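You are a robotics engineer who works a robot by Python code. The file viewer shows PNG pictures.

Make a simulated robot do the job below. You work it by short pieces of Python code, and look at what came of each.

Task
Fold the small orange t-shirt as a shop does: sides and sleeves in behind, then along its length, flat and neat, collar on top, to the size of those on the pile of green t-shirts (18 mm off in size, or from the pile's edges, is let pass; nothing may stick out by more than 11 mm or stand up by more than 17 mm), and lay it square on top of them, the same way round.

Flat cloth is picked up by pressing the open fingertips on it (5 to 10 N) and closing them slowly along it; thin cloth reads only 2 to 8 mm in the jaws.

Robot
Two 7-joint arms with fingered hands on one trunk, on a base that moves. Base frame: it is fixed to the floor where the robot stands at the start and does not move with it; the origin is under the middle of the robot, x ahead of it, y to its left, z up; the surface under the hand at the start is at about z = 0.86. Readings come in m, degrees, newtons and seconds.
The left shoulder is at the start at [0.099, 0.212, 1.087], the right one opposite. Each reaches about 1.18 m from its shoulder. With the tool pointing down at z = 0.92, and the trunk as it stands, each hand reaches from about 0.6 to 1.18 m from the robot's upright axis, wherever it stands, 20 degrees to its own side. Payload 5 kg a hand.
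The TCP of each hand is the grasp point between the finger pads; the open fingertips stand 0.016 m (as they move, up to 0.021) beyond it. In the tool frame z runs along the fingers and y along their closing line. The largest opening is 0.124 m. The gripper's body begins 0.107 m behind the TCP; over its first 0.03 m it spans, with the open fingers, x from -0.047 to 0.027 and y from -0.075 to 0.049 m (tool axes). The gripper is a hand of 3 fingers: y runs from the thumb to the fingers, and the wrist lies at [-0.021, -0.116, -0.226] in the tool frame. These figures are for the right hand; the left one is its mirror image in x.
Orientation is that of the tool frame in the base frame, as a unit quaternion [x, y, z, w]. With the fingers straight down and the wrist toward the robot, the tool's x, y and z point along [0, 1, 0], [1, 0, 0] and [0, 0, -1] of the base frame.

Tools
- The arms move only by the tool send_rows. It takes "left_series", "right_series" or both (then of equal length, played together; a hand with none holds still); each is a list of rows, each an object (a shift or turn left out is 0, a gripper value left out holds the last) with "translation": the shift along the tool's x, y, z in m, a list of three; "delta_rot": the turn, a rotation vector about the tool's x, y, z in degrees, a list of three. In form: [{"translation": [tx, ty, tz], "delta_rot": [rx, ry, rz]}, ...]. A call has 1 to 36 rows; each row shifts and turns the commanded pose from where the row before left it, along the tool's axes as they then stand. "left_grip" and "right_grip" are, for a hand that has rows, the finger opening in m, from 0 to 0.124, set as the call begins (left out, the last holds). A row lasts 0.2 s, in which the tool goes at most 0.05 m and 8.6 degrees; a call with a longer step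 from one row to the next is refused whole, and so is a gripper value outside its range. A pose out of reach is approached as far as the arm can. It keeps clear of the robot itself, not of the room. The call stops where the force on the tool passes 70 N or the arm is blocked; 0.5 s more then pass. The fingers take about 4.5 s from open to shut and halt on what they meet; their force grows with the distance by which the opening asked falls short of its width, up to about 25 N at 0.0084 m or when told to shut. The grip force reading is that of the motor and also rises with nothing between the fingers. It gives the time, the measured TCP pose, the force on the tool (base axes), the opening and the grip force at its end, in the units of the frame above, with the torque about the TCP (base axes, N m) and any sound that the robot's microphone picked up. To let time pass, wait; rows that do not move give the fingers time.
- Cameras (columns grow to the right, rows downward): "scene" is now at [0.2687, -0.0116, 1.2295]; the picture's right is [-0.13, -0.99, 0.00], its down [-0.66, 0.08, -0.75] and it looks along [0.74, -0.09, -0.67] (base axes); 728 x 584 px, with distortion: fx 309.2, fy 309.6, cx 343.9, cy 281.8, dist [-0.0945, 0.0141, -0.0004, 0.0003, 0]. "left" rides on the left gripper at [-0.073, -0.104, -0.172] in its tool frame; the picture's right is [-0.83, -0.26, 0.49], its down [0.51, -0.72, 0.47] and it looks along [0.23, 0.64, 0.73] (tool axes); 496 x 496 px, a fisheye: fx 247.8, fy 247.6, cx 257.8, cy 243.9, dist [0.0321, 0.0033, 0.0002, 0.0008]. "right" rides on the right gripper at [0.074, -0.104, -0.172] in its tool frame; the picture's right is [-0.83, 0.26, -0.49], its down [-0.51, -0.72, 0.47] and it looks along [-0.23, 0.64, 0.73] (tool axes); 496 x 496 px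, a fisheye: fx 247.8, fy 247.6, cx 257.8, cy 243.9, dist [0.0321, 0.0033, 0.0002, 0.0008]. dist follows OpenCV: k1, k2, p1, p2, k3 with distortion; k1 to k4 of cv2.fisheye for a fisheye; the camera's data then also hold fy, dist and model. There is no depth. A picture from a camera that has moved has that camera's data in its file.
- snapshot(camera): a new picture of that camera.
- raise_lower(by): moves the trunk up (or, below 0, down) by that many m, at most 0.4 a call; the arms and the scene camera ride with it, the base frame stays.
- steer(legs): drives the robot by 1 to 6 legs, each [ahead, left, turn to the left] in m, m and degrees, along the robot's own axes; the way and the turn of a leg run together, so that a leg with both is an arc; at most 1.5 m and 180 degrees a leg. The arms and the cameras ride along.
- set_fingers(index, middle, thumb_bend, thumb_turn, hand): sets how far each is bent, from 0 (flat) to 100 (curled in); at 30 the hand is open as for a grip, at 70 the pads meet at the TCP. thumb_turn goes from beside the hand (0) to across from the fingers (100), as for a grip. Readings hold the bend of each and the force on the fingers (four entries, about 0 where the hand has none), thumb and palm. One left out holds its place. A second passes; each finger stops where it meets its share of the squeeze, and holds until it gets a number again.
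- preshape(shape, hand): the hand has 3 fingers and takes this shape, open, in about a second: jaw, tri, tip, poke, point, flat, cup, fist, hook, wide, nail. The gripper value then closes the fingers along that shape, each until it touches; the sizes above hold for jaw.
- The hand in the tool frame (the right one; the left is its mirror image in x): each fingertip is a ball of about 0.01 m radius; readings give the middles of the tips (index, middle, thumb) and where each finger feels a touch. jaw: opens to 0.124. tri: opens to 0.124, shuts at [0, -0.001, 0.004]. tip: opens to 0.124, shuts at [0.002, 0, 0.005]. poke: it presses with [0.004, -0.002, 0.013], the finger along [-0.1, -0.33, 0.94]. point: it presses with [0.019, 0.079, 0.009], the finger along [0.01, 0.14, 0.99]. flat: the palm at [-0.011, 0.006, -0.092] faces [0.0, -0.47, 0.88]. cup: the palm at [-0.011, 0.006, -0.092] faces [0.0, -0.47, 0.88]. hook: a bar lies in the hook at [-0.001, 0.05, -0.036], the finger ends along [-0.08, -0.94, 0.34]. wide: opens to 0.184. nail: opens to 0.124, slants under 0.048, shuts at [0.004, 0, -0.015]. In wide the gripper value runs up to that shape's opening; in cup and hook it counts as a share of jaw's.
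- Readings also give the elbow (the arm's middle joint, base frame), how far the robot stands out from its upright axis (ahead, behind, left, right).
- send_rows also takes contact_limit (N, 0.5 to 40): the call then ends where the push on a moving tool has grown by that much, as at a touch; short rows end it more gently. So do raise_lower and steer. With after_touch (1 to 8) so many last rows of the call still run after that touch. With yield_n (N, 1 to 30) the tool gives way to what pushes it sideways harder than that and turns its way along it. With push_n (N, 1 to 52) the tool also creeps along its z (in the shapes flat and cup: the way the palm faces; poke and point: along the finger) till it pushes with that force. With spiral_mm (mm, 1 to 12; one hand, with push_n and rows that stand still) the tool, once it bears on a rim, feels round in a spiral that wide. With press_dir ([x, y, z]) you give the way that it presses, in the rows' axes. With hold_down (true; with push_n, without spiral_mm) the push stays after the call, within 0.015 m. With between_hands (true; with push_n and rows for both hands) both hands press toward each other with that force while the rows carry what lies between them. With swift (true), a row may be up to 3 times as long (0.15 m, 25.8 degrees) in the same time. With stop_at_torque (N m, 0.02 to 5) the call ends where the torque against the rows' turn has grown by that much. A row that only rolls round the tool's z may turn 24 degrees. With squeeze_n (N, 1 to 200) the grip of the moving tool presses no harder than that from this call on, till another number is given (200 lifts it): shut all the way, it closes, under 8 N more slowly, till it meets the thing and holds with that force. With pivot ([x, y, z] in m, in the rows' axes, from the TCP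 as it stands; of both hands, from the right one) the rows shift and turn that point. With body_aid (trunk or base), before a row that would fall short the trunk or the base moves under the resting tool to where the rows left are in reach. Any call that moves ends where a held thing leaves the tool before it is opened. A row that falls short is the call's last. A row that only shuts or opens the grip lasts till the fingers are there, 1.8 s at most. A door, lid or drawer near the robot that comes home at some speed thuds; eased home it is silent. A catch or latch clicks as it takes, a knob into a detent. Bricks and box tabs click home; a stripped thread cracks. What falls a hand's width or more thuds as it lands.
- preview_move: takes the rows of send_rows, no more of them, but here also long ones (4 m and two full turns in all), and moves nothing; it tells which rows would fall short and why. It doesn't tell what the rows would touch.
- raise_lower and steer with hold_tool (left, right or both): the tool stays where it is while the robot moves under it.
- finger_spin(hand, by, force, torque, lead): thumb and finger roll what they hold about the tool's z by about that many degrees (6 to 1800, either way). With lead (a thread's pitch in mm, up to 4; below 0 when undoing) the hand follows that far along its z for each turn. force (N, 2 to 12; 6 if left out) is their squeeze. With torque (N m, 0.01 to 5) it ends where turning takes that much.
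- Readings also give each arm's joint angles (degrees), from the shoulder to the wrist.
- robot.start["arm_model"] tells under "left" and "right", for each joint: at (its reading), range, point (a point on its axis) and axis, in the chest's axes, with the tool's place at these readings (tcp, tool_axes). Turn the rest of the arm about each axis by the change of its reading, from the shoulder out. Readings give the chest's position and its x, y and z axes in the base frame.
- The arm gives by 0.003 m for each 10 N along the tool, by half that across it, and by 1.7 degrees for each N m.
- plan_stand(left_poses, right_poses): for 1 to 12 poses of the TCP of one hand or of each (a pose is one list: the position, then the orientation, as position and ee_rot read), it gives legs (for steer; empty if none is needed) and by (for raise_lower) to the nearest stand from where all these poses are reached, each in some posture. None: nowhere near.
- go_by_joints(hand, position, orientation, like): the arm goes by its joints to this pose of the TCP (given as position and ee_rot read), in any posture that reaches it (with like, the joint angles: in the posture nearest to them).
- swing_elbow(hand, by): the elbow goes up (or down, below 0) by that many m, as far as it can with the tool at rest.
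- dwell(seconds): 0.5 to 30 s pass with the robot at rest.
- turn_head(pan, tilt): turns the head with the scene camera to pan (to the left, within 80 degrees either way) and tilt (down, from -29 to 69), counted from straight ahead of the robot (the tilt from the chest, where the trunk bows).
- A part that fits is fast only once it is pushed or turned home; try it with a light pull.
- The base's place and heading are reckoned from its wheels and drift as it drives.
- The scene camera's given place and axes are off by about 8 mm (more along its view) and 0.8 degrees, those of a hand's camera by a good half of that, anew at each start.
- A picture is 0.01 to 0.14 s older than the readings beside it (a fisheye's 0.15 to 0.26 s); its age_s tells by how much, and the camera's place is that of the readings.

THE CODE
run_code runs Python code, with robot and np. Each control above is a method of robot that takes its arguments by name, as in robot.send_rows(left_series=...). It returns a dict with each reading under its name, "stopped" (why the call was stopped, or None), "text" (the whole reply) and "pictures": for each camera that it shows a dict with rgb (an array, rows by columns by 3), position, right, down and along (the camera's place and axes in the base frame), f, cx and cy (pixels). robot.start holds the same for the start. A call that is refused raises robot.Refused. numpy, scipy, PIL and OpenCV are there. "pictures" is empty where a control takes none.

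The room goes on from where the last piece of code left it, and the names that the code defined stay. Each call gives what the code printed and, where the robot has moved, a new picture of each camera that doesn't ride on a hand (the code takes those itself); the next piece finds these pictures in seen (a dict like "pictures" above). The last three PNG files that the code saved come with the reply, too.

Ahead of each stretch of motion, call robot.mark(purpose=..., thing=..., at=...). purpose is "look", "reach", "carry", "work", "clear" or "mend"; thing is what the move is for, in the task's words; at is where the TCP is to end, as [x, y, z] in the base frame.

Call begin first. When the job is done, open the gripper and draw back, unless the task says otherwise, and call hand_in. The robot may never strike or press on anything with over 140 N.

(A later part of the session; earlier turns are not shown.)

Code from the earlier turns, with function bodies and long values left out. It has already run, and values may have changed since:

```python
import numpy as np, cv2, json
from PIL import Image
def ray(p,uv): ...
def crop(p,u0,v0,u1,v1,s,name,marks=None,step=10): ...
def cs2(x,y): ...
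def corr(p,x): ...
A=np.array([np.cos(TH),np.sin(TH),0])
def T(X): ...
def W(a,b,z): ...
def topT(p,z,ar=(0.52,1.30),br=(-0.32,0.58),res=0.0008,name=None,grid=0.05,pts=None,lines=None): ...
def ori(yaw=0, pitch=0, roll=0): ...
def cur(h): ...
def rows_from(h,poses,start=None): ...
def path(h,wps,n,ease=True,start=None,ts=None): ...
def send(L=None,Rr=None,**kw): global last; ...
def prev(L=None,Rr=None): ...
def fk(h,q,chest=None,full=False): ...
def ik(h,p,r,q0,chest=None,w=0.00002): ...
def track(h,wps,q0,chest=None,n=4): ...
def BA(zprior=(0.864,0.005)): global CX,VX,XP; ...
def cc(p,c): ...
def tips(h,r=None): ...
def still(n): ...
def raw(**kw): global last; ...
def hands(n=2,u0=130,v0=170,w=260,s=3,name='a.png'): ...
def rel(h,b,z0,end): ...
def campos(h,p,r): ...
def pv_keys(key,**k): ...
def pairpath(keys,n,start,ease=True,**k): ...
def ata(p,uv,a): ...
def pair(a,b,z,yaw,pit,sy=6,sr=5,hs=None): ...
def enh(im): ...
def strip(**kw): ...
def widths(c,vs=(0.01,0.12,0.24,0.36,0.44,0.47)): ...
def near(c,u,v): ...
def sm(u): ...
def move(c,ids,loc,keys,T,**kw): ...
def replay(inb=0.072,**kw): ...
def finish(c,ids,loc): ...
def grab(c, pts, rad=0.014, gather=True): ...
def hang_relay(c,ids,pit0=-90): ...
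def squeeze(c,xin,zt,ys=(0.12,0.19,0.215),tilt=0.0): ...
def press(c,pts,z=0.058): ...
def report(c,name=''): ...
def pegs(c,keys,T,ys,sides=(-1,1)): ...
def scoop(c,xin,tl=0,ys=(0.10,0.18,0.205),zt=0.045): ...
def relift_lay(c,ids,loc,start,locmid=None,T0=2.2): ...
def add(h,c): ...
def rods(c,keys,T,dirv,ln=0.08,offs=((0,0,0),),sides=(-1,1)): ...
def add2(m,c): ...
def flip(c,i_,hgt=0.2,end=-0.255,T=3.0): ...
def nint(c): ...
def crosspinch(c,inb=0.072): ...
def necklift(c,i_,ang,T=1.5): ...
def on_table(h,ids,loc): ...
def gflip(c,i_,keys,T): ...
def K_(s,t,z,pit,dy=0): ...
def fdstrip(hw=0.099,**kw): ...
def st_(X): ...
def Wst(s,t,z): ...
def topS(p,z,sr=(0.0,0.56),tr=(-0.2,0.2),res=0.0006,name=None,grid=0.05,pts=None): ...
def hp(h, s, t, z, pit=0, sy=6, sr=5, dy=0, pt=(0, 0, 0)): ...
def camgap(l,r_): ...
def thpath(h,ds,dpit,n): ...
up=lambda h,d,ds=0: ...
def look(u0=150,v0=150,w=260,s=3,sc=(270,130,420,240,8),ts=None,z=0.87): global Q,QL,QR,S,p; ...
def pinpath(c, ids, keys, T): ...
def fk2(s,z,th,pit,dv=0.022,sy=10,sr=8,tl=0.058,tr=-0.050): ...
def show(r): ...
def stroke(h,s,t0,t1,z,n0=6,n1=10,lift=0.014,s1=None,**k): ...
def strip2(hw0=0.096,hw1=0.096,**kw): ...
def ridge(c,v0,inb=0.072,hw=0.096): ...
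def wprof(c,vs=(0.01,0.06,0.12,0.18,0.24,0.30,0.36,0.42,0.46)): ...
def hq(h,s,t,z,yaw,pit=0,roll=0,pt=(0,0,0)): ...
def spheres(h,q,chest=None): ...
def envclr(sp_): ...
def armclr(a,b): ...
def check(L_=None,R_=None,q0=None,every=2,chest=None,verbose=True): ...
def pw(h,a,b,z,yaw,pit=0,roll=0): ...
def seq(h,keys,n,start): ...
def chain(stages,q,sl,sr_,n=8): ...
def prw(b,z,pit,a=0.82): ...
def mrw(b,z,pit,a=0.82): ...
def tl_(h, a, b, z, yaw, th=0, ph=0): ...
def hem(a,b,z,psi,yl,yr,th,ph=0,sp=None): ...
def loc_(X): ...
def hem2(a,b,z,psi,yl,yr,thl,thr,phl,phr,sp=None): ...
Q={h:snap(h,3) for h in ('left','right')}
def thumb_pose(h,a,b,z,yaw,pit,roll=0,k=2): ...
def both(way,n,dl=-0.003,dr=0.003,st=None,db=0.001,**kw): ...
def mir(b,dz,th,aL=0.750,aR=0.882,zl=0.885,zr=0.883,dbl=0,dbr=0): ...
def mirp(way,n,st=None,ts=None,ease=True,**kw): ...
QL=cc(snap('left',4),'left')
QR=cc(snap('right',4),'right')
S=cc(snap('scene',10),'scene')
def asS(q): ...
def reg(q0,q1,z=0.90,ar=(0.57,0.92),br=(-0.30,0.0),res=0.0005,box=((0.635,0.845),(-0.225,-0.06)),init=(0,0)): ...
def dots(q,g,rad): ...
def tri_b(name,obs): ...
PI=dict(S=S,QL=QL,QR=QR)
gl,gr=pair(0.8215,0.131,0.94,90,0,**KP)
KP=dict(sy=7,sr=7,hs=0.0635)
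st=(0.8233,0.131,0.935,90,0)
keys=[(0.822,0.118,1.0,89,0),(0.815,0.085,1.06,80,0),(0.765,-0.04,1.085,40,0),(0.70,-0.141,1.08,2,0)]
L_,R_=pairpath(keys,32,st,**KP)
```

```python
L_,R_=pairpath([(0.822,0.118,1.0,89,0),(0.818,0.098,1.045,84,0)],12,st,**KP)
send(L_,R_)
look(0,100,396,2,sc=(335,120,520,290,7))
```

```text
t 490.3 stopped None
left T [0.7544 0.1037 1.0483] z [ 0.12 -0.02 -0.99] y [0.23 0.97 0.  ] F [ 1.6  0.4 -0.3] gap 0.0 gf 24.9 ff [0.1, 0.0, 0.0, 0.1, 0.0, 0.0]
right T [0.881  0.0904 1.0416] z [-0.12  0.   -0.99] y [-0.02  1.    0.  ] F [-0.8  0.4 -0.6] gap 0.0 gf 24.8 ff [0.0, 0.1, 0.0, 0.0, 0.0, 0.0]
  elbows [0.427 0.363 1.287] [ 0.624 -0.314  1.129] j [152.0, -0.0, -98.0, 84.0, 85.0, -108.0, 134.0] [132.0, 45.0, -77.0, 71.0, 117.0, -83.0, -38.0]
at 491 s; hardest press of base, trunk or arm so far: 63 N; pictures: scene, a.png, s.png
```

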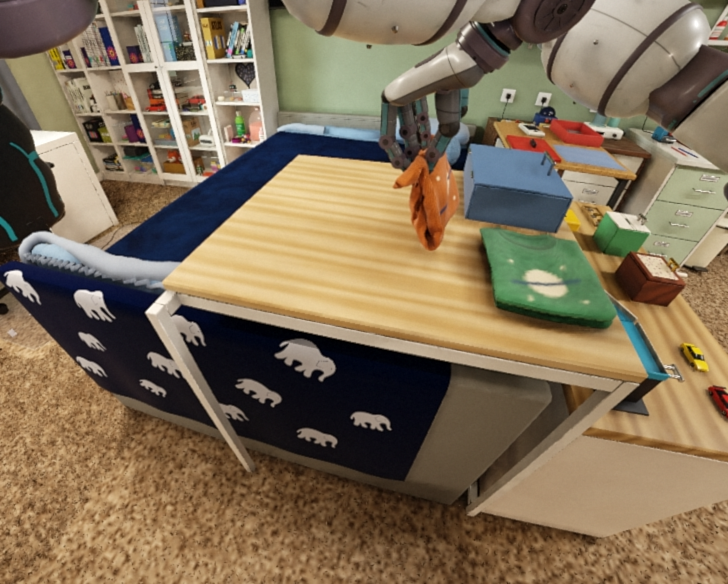

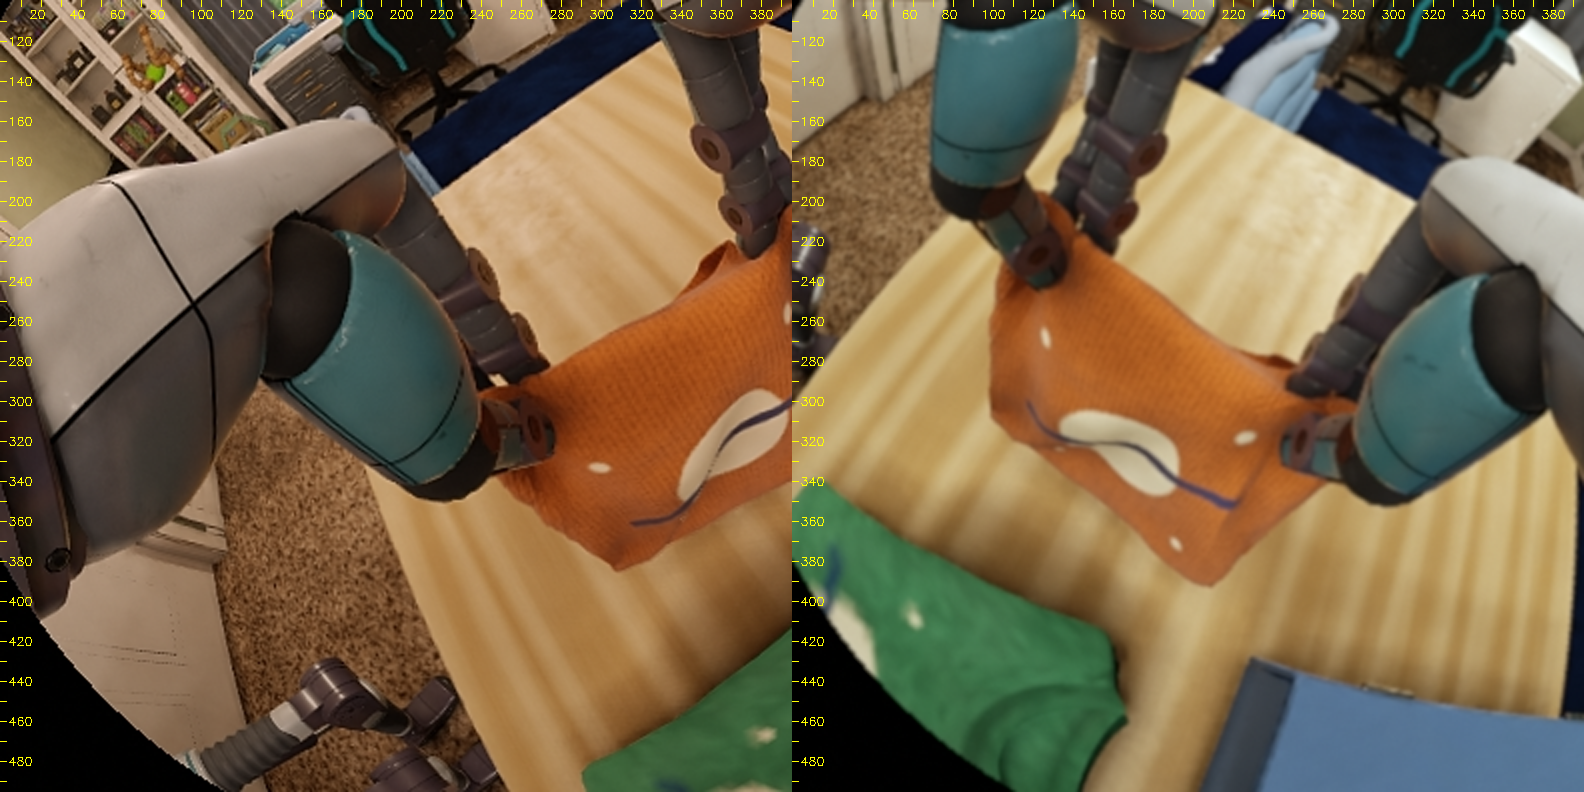

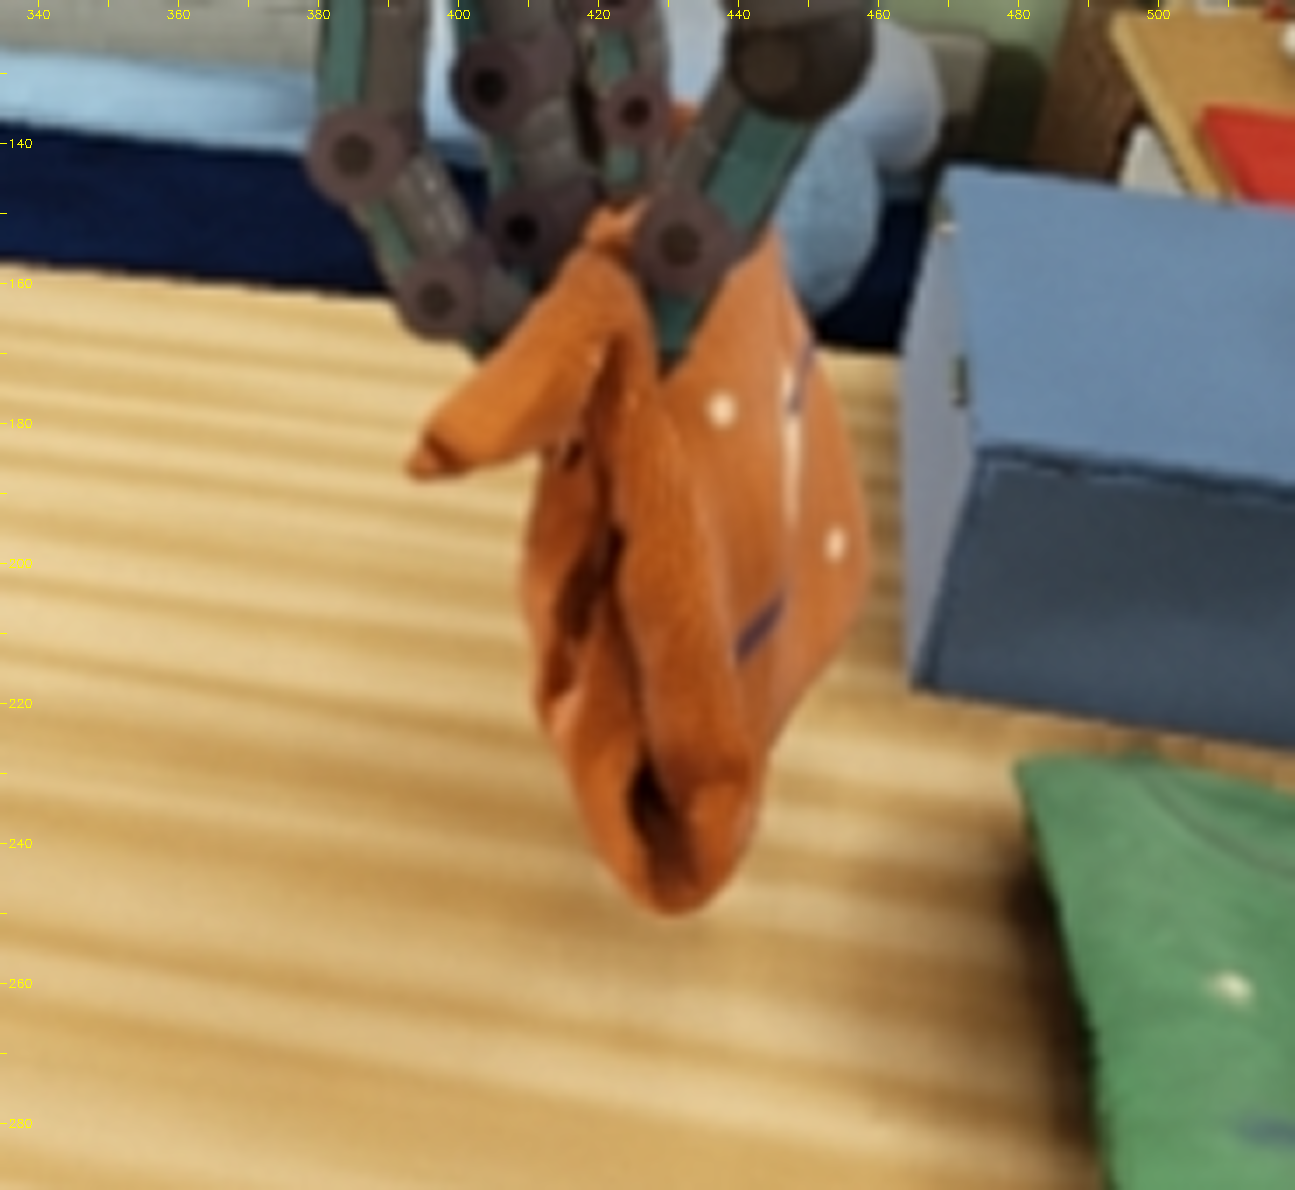

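```python
def hitA(q,uv,a):
    d=ray(q,uv)[0]; t=(a-q['position']@A)/(d@A); return T(q['position']+d*t)
for a in (0.735,0.745,0.755): print(hitA(S,(431,250),a).round(4),hitA(S,(393,186),a).round(4))
tri_b('dotF2',[(S,(454,197.5),3),(QR,(191,371),4)])
tri_b('dotN',[(S,(437.7,178),3),(QR,(127,268),4),(QL,(299.5,333.5),5)])
tri_b('barN',[(S,(440,213),0),(QR,(118.5,301),0),(QL,(316,361.5),0)])
```

```text
[0.735  0.0512 0.9018] [0.735  0.132  1.0139]
[0.745  0.0505 0.8951] [0.745  0.1329 1.0095]
[0.755  0.0497 0.8884] [0.755  0.1338 1.0052]
dotF2 [0.8615 0.0212 0.9515] [[-0.9, -0.3], [-0.9, 1.3]]
dotN [0.7655 0.0626 1.0237] [[-0.0, 0.0], [-3.2, 3.2], [-1.7, -4.7]]
barN [0.7587 0.0481 0.9649] [[-0.2, -0.0], [-3.4, 2.9], [-1.2, -4.4]]
at 491 s; hardest press of base, trunk or arm so far: 63 N; pictures: none, as the robot has not moved
```

```python
st=(0.818,0.098,1.045,84,0)
keys=[(0.808,0.06,1.075,72,0),(0.765,-0.04,1.088,40,0),(0.70,-0.141,1.078,2,0)]
L_,R_=pairpath(keys,24,st,**KP)
print(max(np.linalg.norm(r['delta_rot']) for r in rows_from('left',L_)))
check(L_,R_)
send(L_,R_)
look(0,60,436,2,sc=(430,100,700,360,5))
```

```text
4.343472366093235
check {'arm': (0.006, 'cam-cam', 23), 'left': (0.216, 'thumb-pile', 0), 'right': (0.157, 'elbow-pile', 0)} ikerr 0.0 q [149.0, 3.0, -86.0, 97.0, 80.0, -73.0, 74.0] [143.0, 92.0, -76.0, 125.0, 85.0, -86.0, 49.0]
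t 496.1 stopped None
left T [ 0.6987 -0.0775  1.0811] z [-0.01 -0.12 -0.99] y [ 1.   -0.09  0.  ] F [ 0.5 -1.1 -0.2] gap 0.0 gf 24.3 ff [0.0, 0.0, 0.0, 0.1, 0.0, 0.1]
right T [ 0.7009 -0.2029  1.0755] z [-0.02  0.12 -0.99] y [ 0.99  0.15 -0.  ] F [ 0.1  1.4 -1.1] gap 0.0 gf 24.8 ff [0.0, 0.1, 0.0, 0.0, 0.0, 0.1]
  elbows [0.428 0.393 1.262] [ 0.369 -0.596  1.1  ] j [147.0, 3.0, -85.0, 97.0, 79.0, -75.0, 74.0] [143.0, 92.0, -76.0, 126.0, 84.0, -86.0, 49.0]
at 497 s; hardest press of base, trunk or arm so far: 63 N; pictures: scene, a.png, s.png
```

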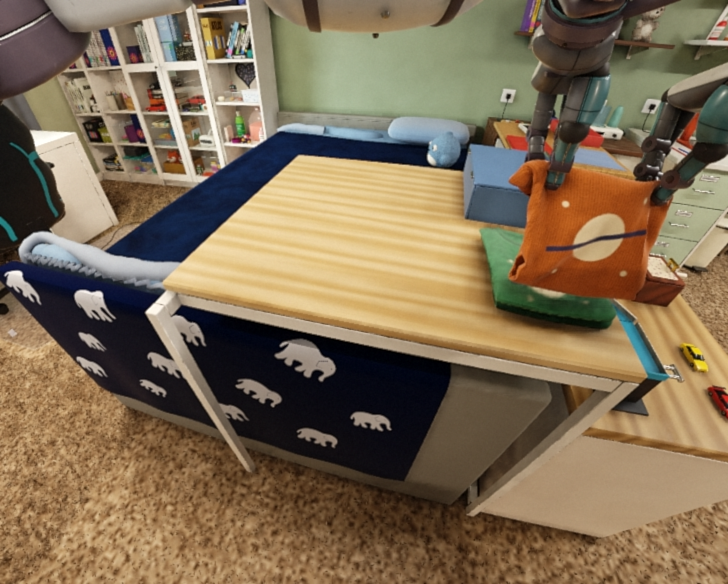

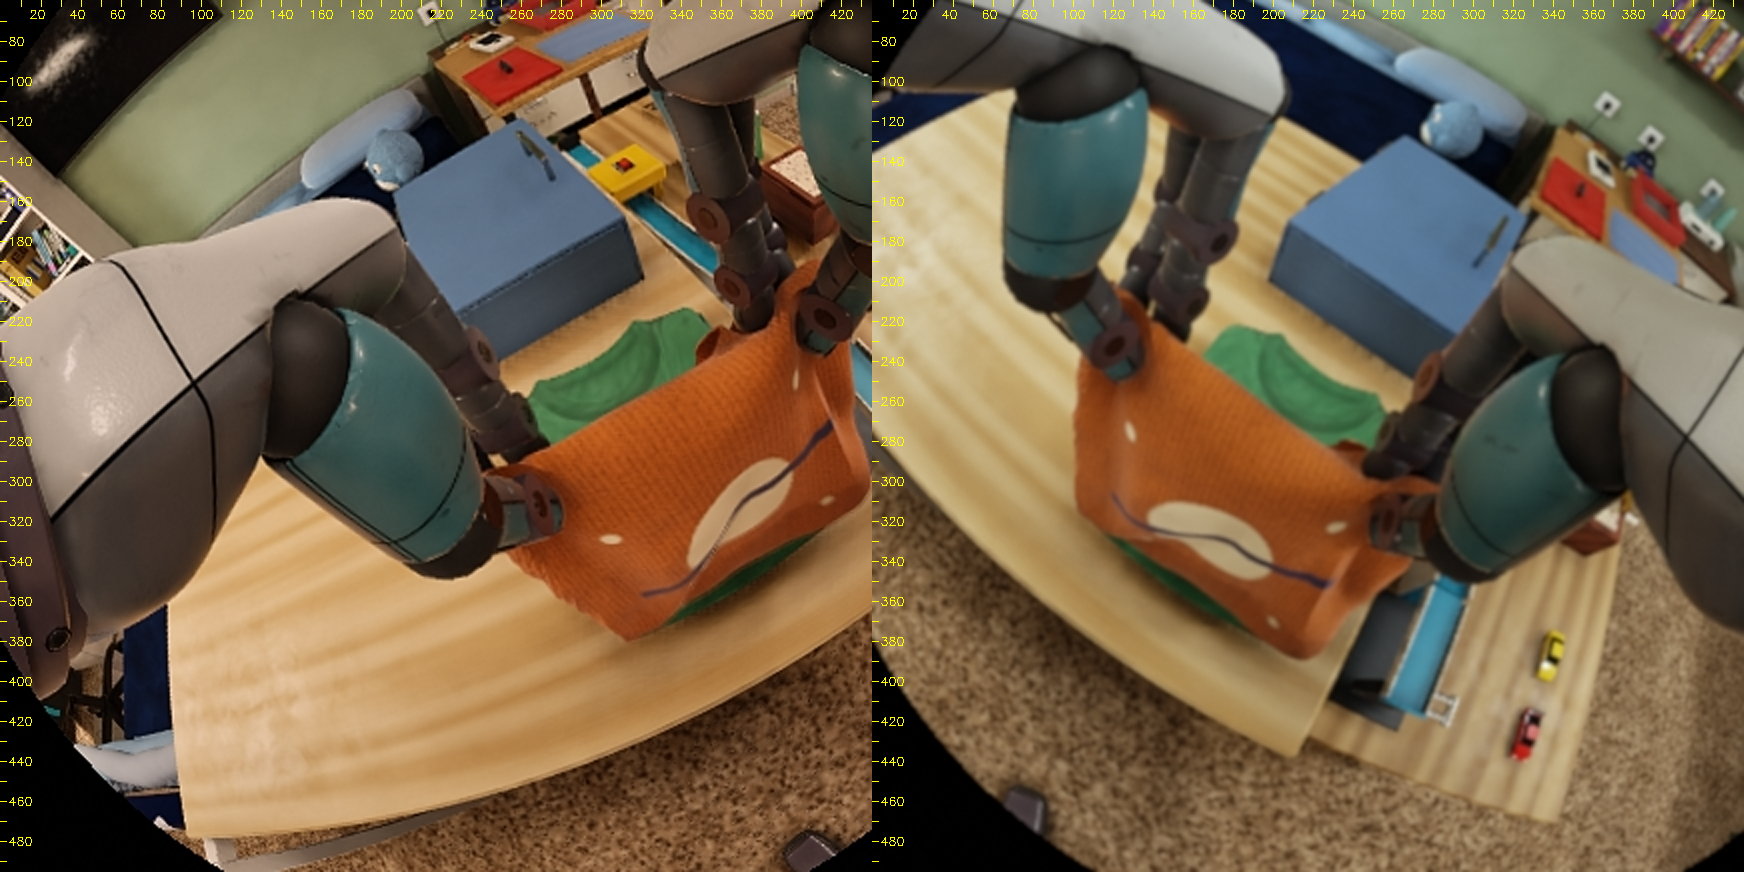

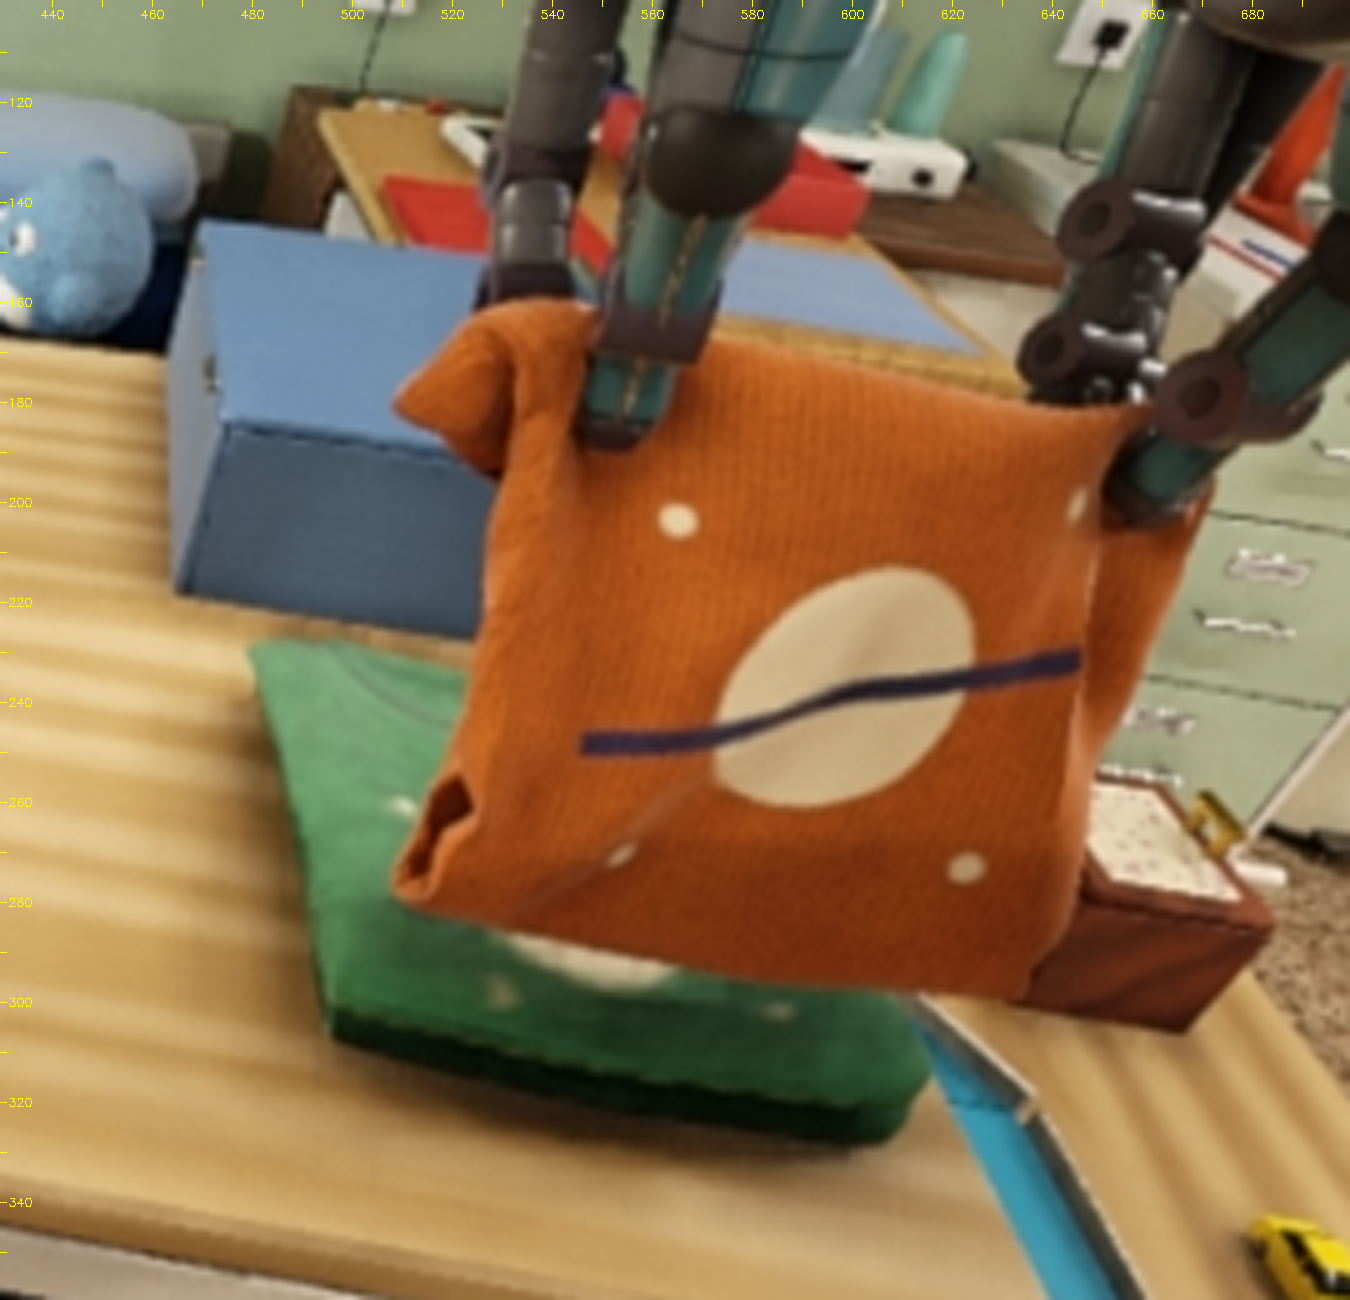

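```python
PJ=dict(S=S,QL=QL,QR=QR)
Image.fromarray(np.hstack([topT(q,0.892,(0.58,0.92),(-0.29,0.01),0.0005,None,grid=0.02) for q in (QL,QR,PI['S'])])).save('t.png')
Image.fromarray(np.hstack([crop(Q['left'],250,190,450,400,4,None),crop(Q['right'],90,190,290,400,4,None)])).save('a.png')
tri_b('dotN',[(S,(565,204),5),(QL,(305.5,329),5),(QR,(129,275),5)])
tri_b('dotF2',[(S,(622.5,273.5),5),(QL,(413,309.5),4),(QR,(200.5,370.5),4)])
tri_b('botL',[(S,(513,280),0),(QL,(314,379),0)])
tri_b('botR',[(S,(636,297),0),(QR,(215,389),0)])
```

```text
dotN [ 0.6573 -0.097   1.0554] [[0.8, 0.3], [-2.2, -0.2], [0.2, 0.9]]
dotF2 [ 0.6363 -0.2006  0.9809] [[0.6, 0.0], [-1.3, 0.2], [0.3, 0.7]]
botL [ 0.6328 -0.0675  0.9403] [[1.5, 1.0], [-2.1, -0.1]]
botR [ 0.6302 -0.2316  0.9504] [[-1.0, -0.5], [0.4, 0.9]]
at 497 s; hardest press of base, trunk or arm so far: 63 N; pictures: t.png, a.png
```

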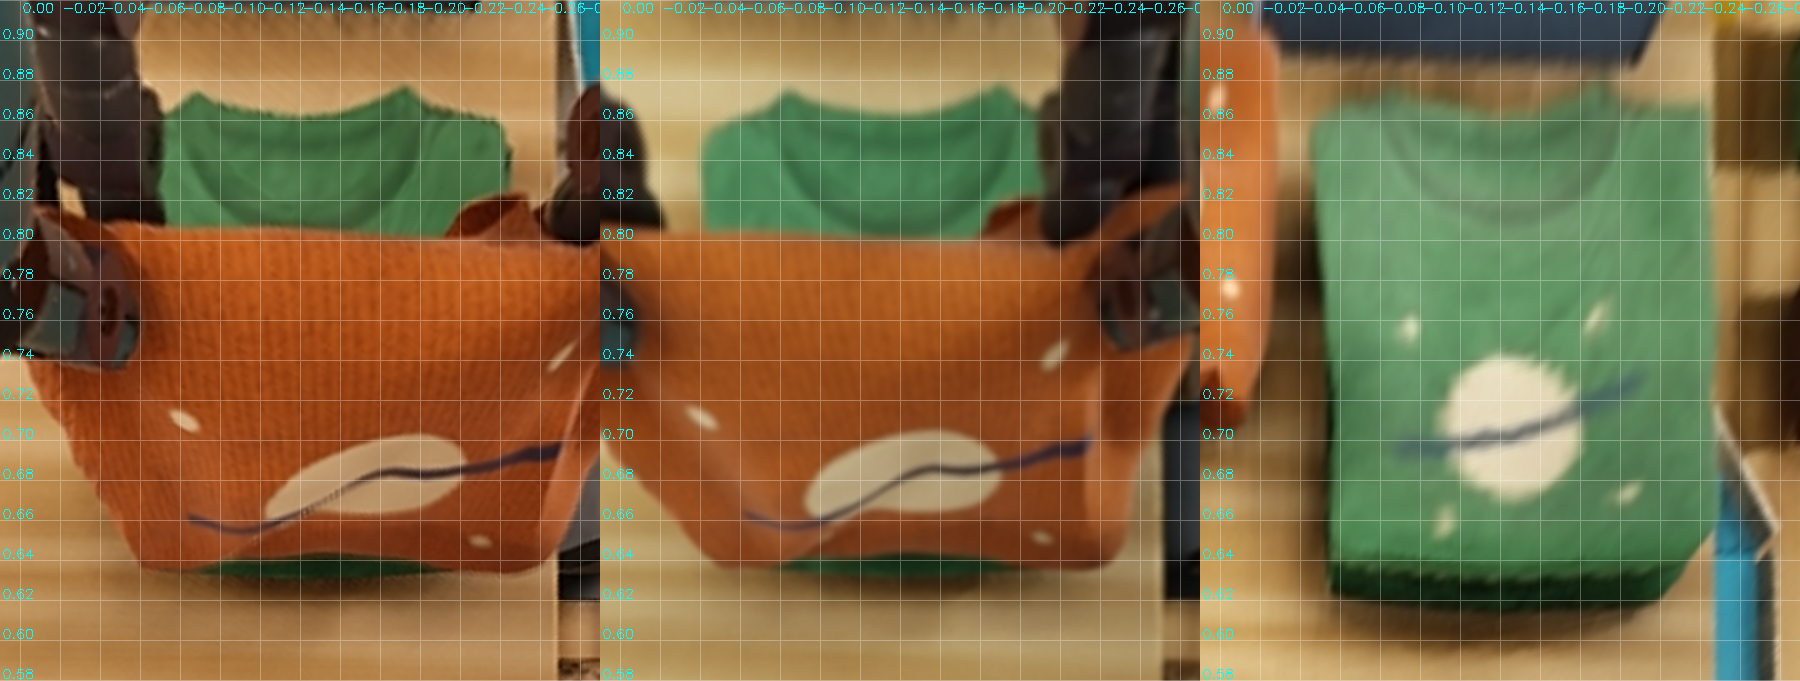

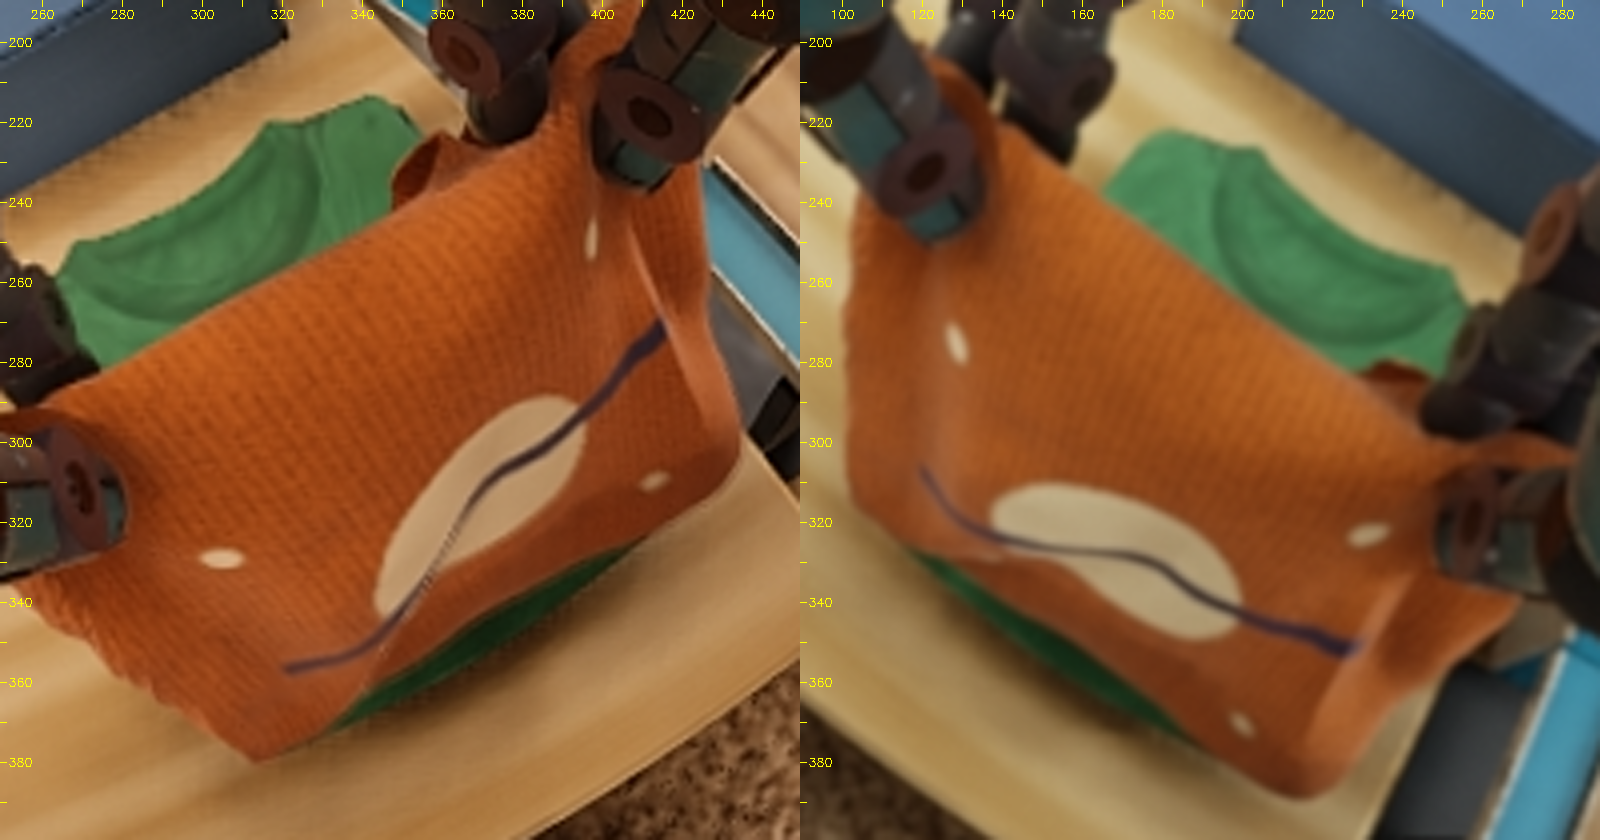

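```python
st=(0.70,-0.1405,1.078,2,0)
keys=[(0.712,-0.140,1.047,2,0),(0.745,-0.140,1.024,2,2),(0.776,-0.140,0.992,2,6),(0.788,-0.140,0.968,2,9)]
L_,R_=pairpath(keys,18,st,**KP)
check(L_,R_)
send(L_,R_)
look(0,60,436,2,sc=(450,160,680,360,6))
Image.fromarray(np.hstack([topT(q,0.905,(0.58,0.92),(-0.29,0.01),0.0005,None,grid=0.02) for q in (QL,QR,S)])).save('t.png')
```

```text
check {'arm': (0.006, 'cam-cam', 0), 'left': (0.109, 'thumb-pile', 17), 'right': (0.103, 'thumb-pile', 17)} ikerr 0.0 q [140.0, 1.0, -94.0, 93.0, 61.0, -64.0, 78.0] [134.0, 93.0, -87.0, 124.0, 66.0, -63.0, 51.0]
t 501.3 stopped None
left T [ 0.7854 -0.0774  0.9705] z [ 0.14 -0.12 -0.98] y [ 0.98 -0.09  0.15] F [ 0.5 -0.8 -0.3] gap 0.0 gf 25.1 ff [0.1, 0.0, 0.1, 0.1, 0.1, 0.0]
right T [ 0.7901 -0.2034  0.9657] z [ 0.13  0.13 -0.98] y [0.98 0.16 0.15] F [ 0.1  1.6 -0.8] gap 0.0 gf 25.0 ff [0.1, 0.1, 0.0, 0.1, 0.0, 0.0]
  elbows [0.454 0.382 1.197] [ 0.362 -0.598  1.09 ] j [140.0, 1.0, -94.0, 93.0, 61.0, -64.0, 78.0] [131.0, 93.0, -84.0, 124.0, 67.0, -63.0, 50.0]
at 504 s; hardest press of base, trunk or arm so far: 63 N; pictures: scene, a.png, s.png, t.png
```

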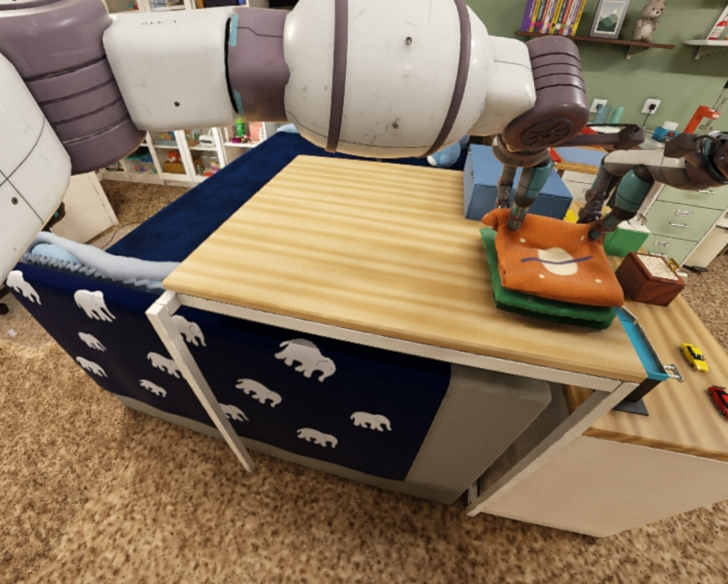

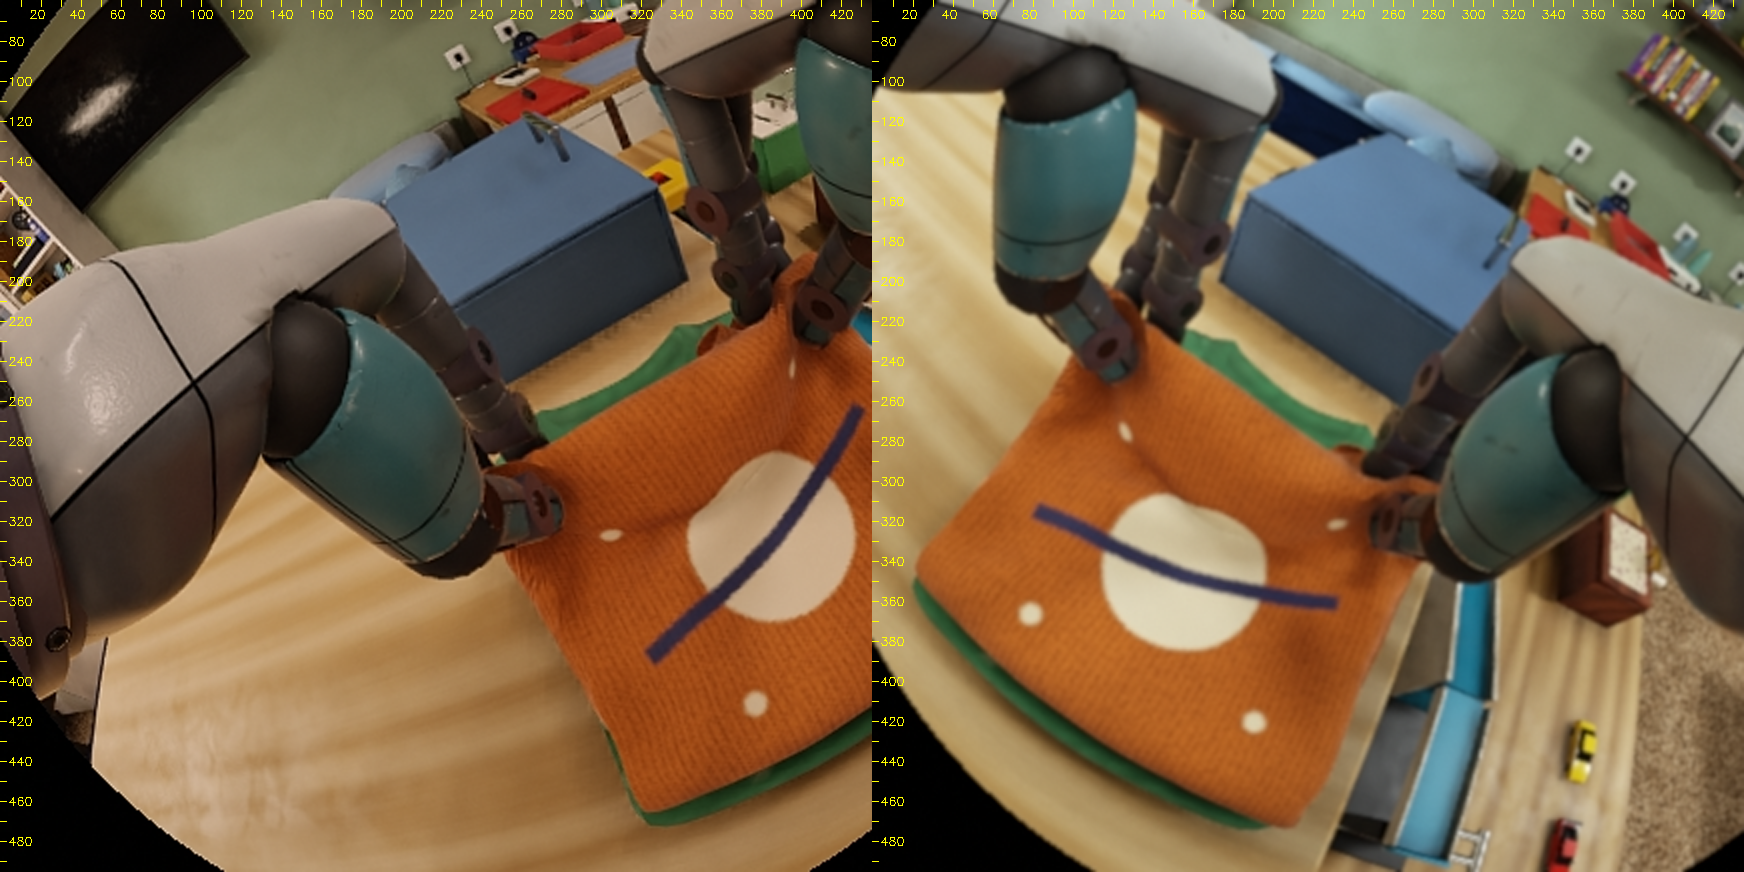

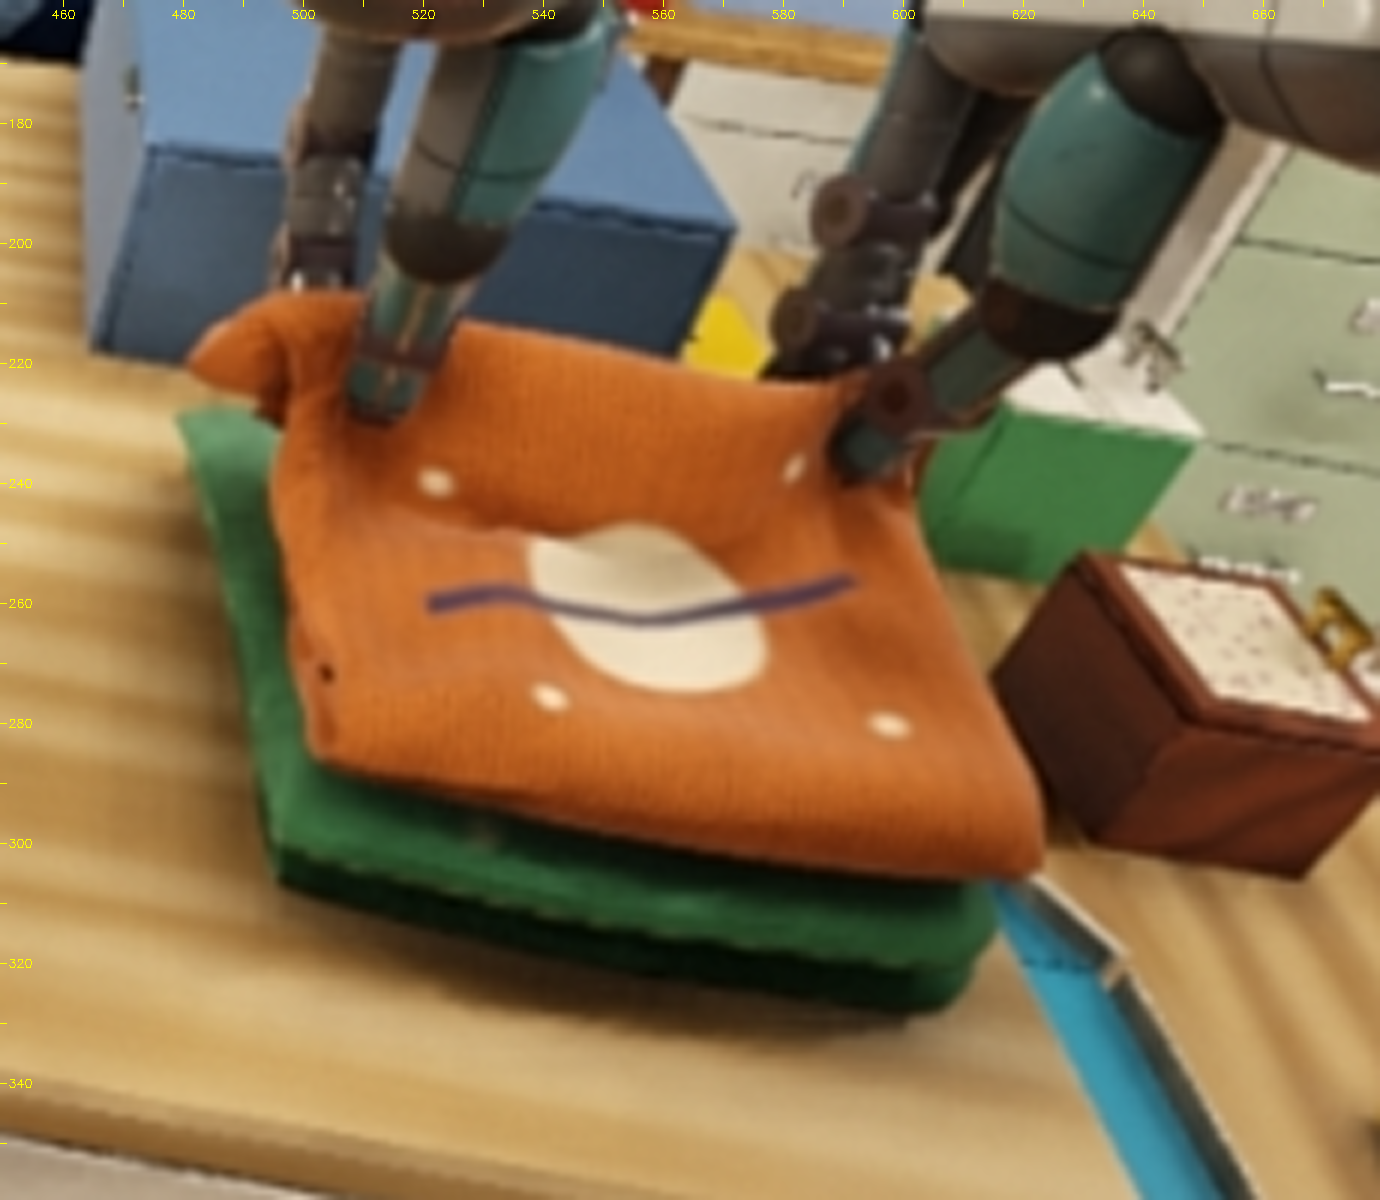

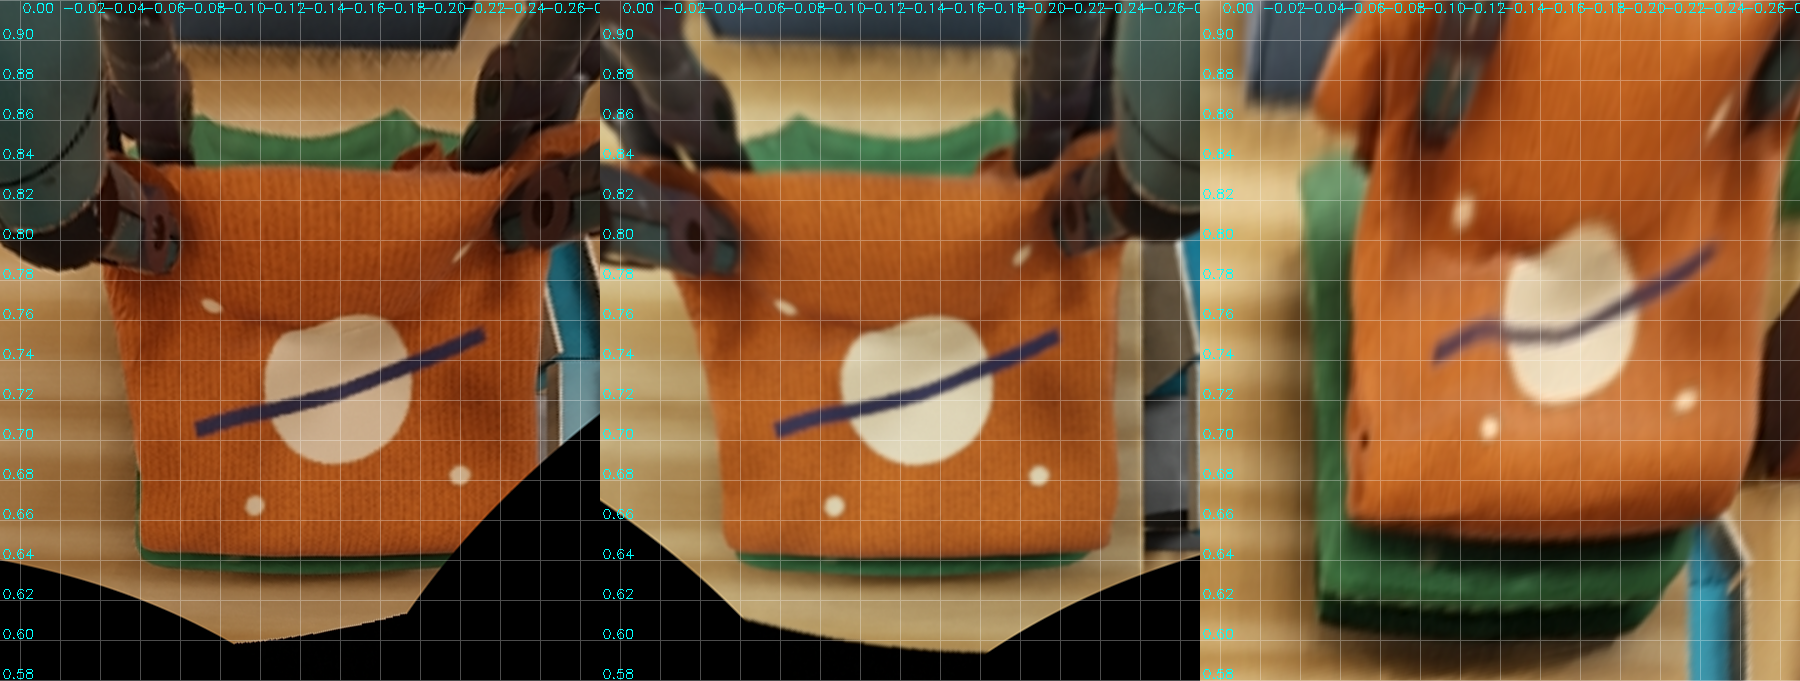

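```python
tri_b('dotN2',[(S,(541.3,275.7),4),(QL,(377.5,411.5),8),(QR,(79,366.5),8)])
tri_b('dotF2',[(S,(597.7,280.3),5),(QR,(191,420.5),8)])
tri_b('dotN',[(S,(522,240),4),(QL,(305.5,327),6),(QR,(126.5,275.5),6)])
tri_b('barL',[(S,(521,260),0),(QL,(324,388.5),0),(QR,(81,314.5),0)])
tri_b('barR',[(S,(592,256.3),0),(QL,(429,262.5),0),(QR,(232,361),0)])
tri_b('cornerL',[(S,(502,285),0),(QL,(322,464),0),(QR,(22,343),0)])
tri_b('cornerR',[(S,(622,304),0),(QR,(213,470),0)])
print(reg(PI['S'],S,box=((0.595,0.64),(-0.2,-0.035))))
```

```text
dotN2 [ 0.6656 -0.1157  0.9336] [[0.6, 0.1], [-2.0, 1.4], [1.3, 0.4]]
dotF2 [ 0.6785 -0.2043  0.9331] [[-0.0, 0.0], [0.0, 0.0]]
dotN [ 0.7478 -0.0977  0.9425] [[0.6, 0.2], [-2.0, 1.0], [1.0, 0.4]]
barL [ 0.6983 -0.0901  0.9344] [[0.4, 0.1], [-1.6, 1.4], [1.3, 0.3]]
barR [ 0.7378 -0.2123  0.9391] [[0.2, -0.3], [-1.0, 1.4], [1.1, 0.5]]
cornerL [ 0.6484 -0.0613  0.9158] [[1.3, 0.8], [-4.0, 1.1], [1.4, 0.4]]
cornerR [ 0.6516 -0.2407  0.9168] [[0.3, 0.1], [-0.3, -0.3]]
(0.922, array([-0.0006, -0.0017]), np.float32(-0.37))
at 504 s; hardest press of base, trunk or arm so far: 63 N; pictures: none, as the robot has not moved
```

```python
st=(0.788,-0.1403,0.968,2,9)
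keys=[(0.793,-0.139,0.945,1.5,10),(0.792,-0.138,0.931,1.5,0)]
L_,R_=pairpath(keys,10,st,**KP)
check(L_,R_)
send(L_,R_)
for h in ('left','right'): print(np.array([T(x) for x in tips(h)]).round(4))
look(0,60,436,2,sc=(450,160,680,360,6))
Image.fromarray(np.hstack([topT(q,0.915,(0.58,0.92),(-0.29,0.01),0.0005,None,grid=0.02) for q in (QL,QR,S)])).save('t.png')
```

```text
check {'arm': (0.006, 'cam-cam', 8), 'left': (0.077, 'thumb-pile', 6), 'right': (0.071, 'thumb-pile', 6)} ikerr 0.0 q [137.0, -1.0, -94.0, 87.0, 70.0, -65.0, 70.0] [130.0, 90.0, -85.0, 119.0, 72.0, -66.0, 49.0]
t 506.8 stopped None
left T [ 0.7901 -0.0742  0.9366] z [-0.02 -0.12 -0.99] y [ 1.  -0.1 -0. ] F [ 2.5 -1.4  2.7] gap 0.0 gf 24.9 ff [0.0, 0.0, 0.1, 0.0, 0.1, 0.0]
right T [ 0.7944 -0.2017  0.9305] z [-0.01  0.12 -0.99] y [0.99 0.14 0.01] F [1.8 2.8 4.6] gap 0.0 gf 25.5 ff [0.0, 0.1, 0.1, 0.0, 0.0, 0.0]
  elbows [0.463 0.37  1.174] [ 0.386 -0.588  1.091] j [137.0, -1.0, -94.0, 87.0, 70.0, -65.0, 70.0] [129.0, 90.0, -84.0, 119.0, 72.0, -66.0, 49.0]
[[ 0.7899 -0.0833  0.9342]
 [ 0.7908 -0.0593  0.9315]
 [ 0.767  -0.0768  0.9331]]
[[ 0.7952 -0.1917  0.9265]
 [ 0.8028 -0.2141  0.9234]
 [ 0.7742 -0.2076  0.9255]]
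at 507 s; hardest press of base, trunk or arm so far: 63 N; pictures: scene, a.png, s.png, t.png
```

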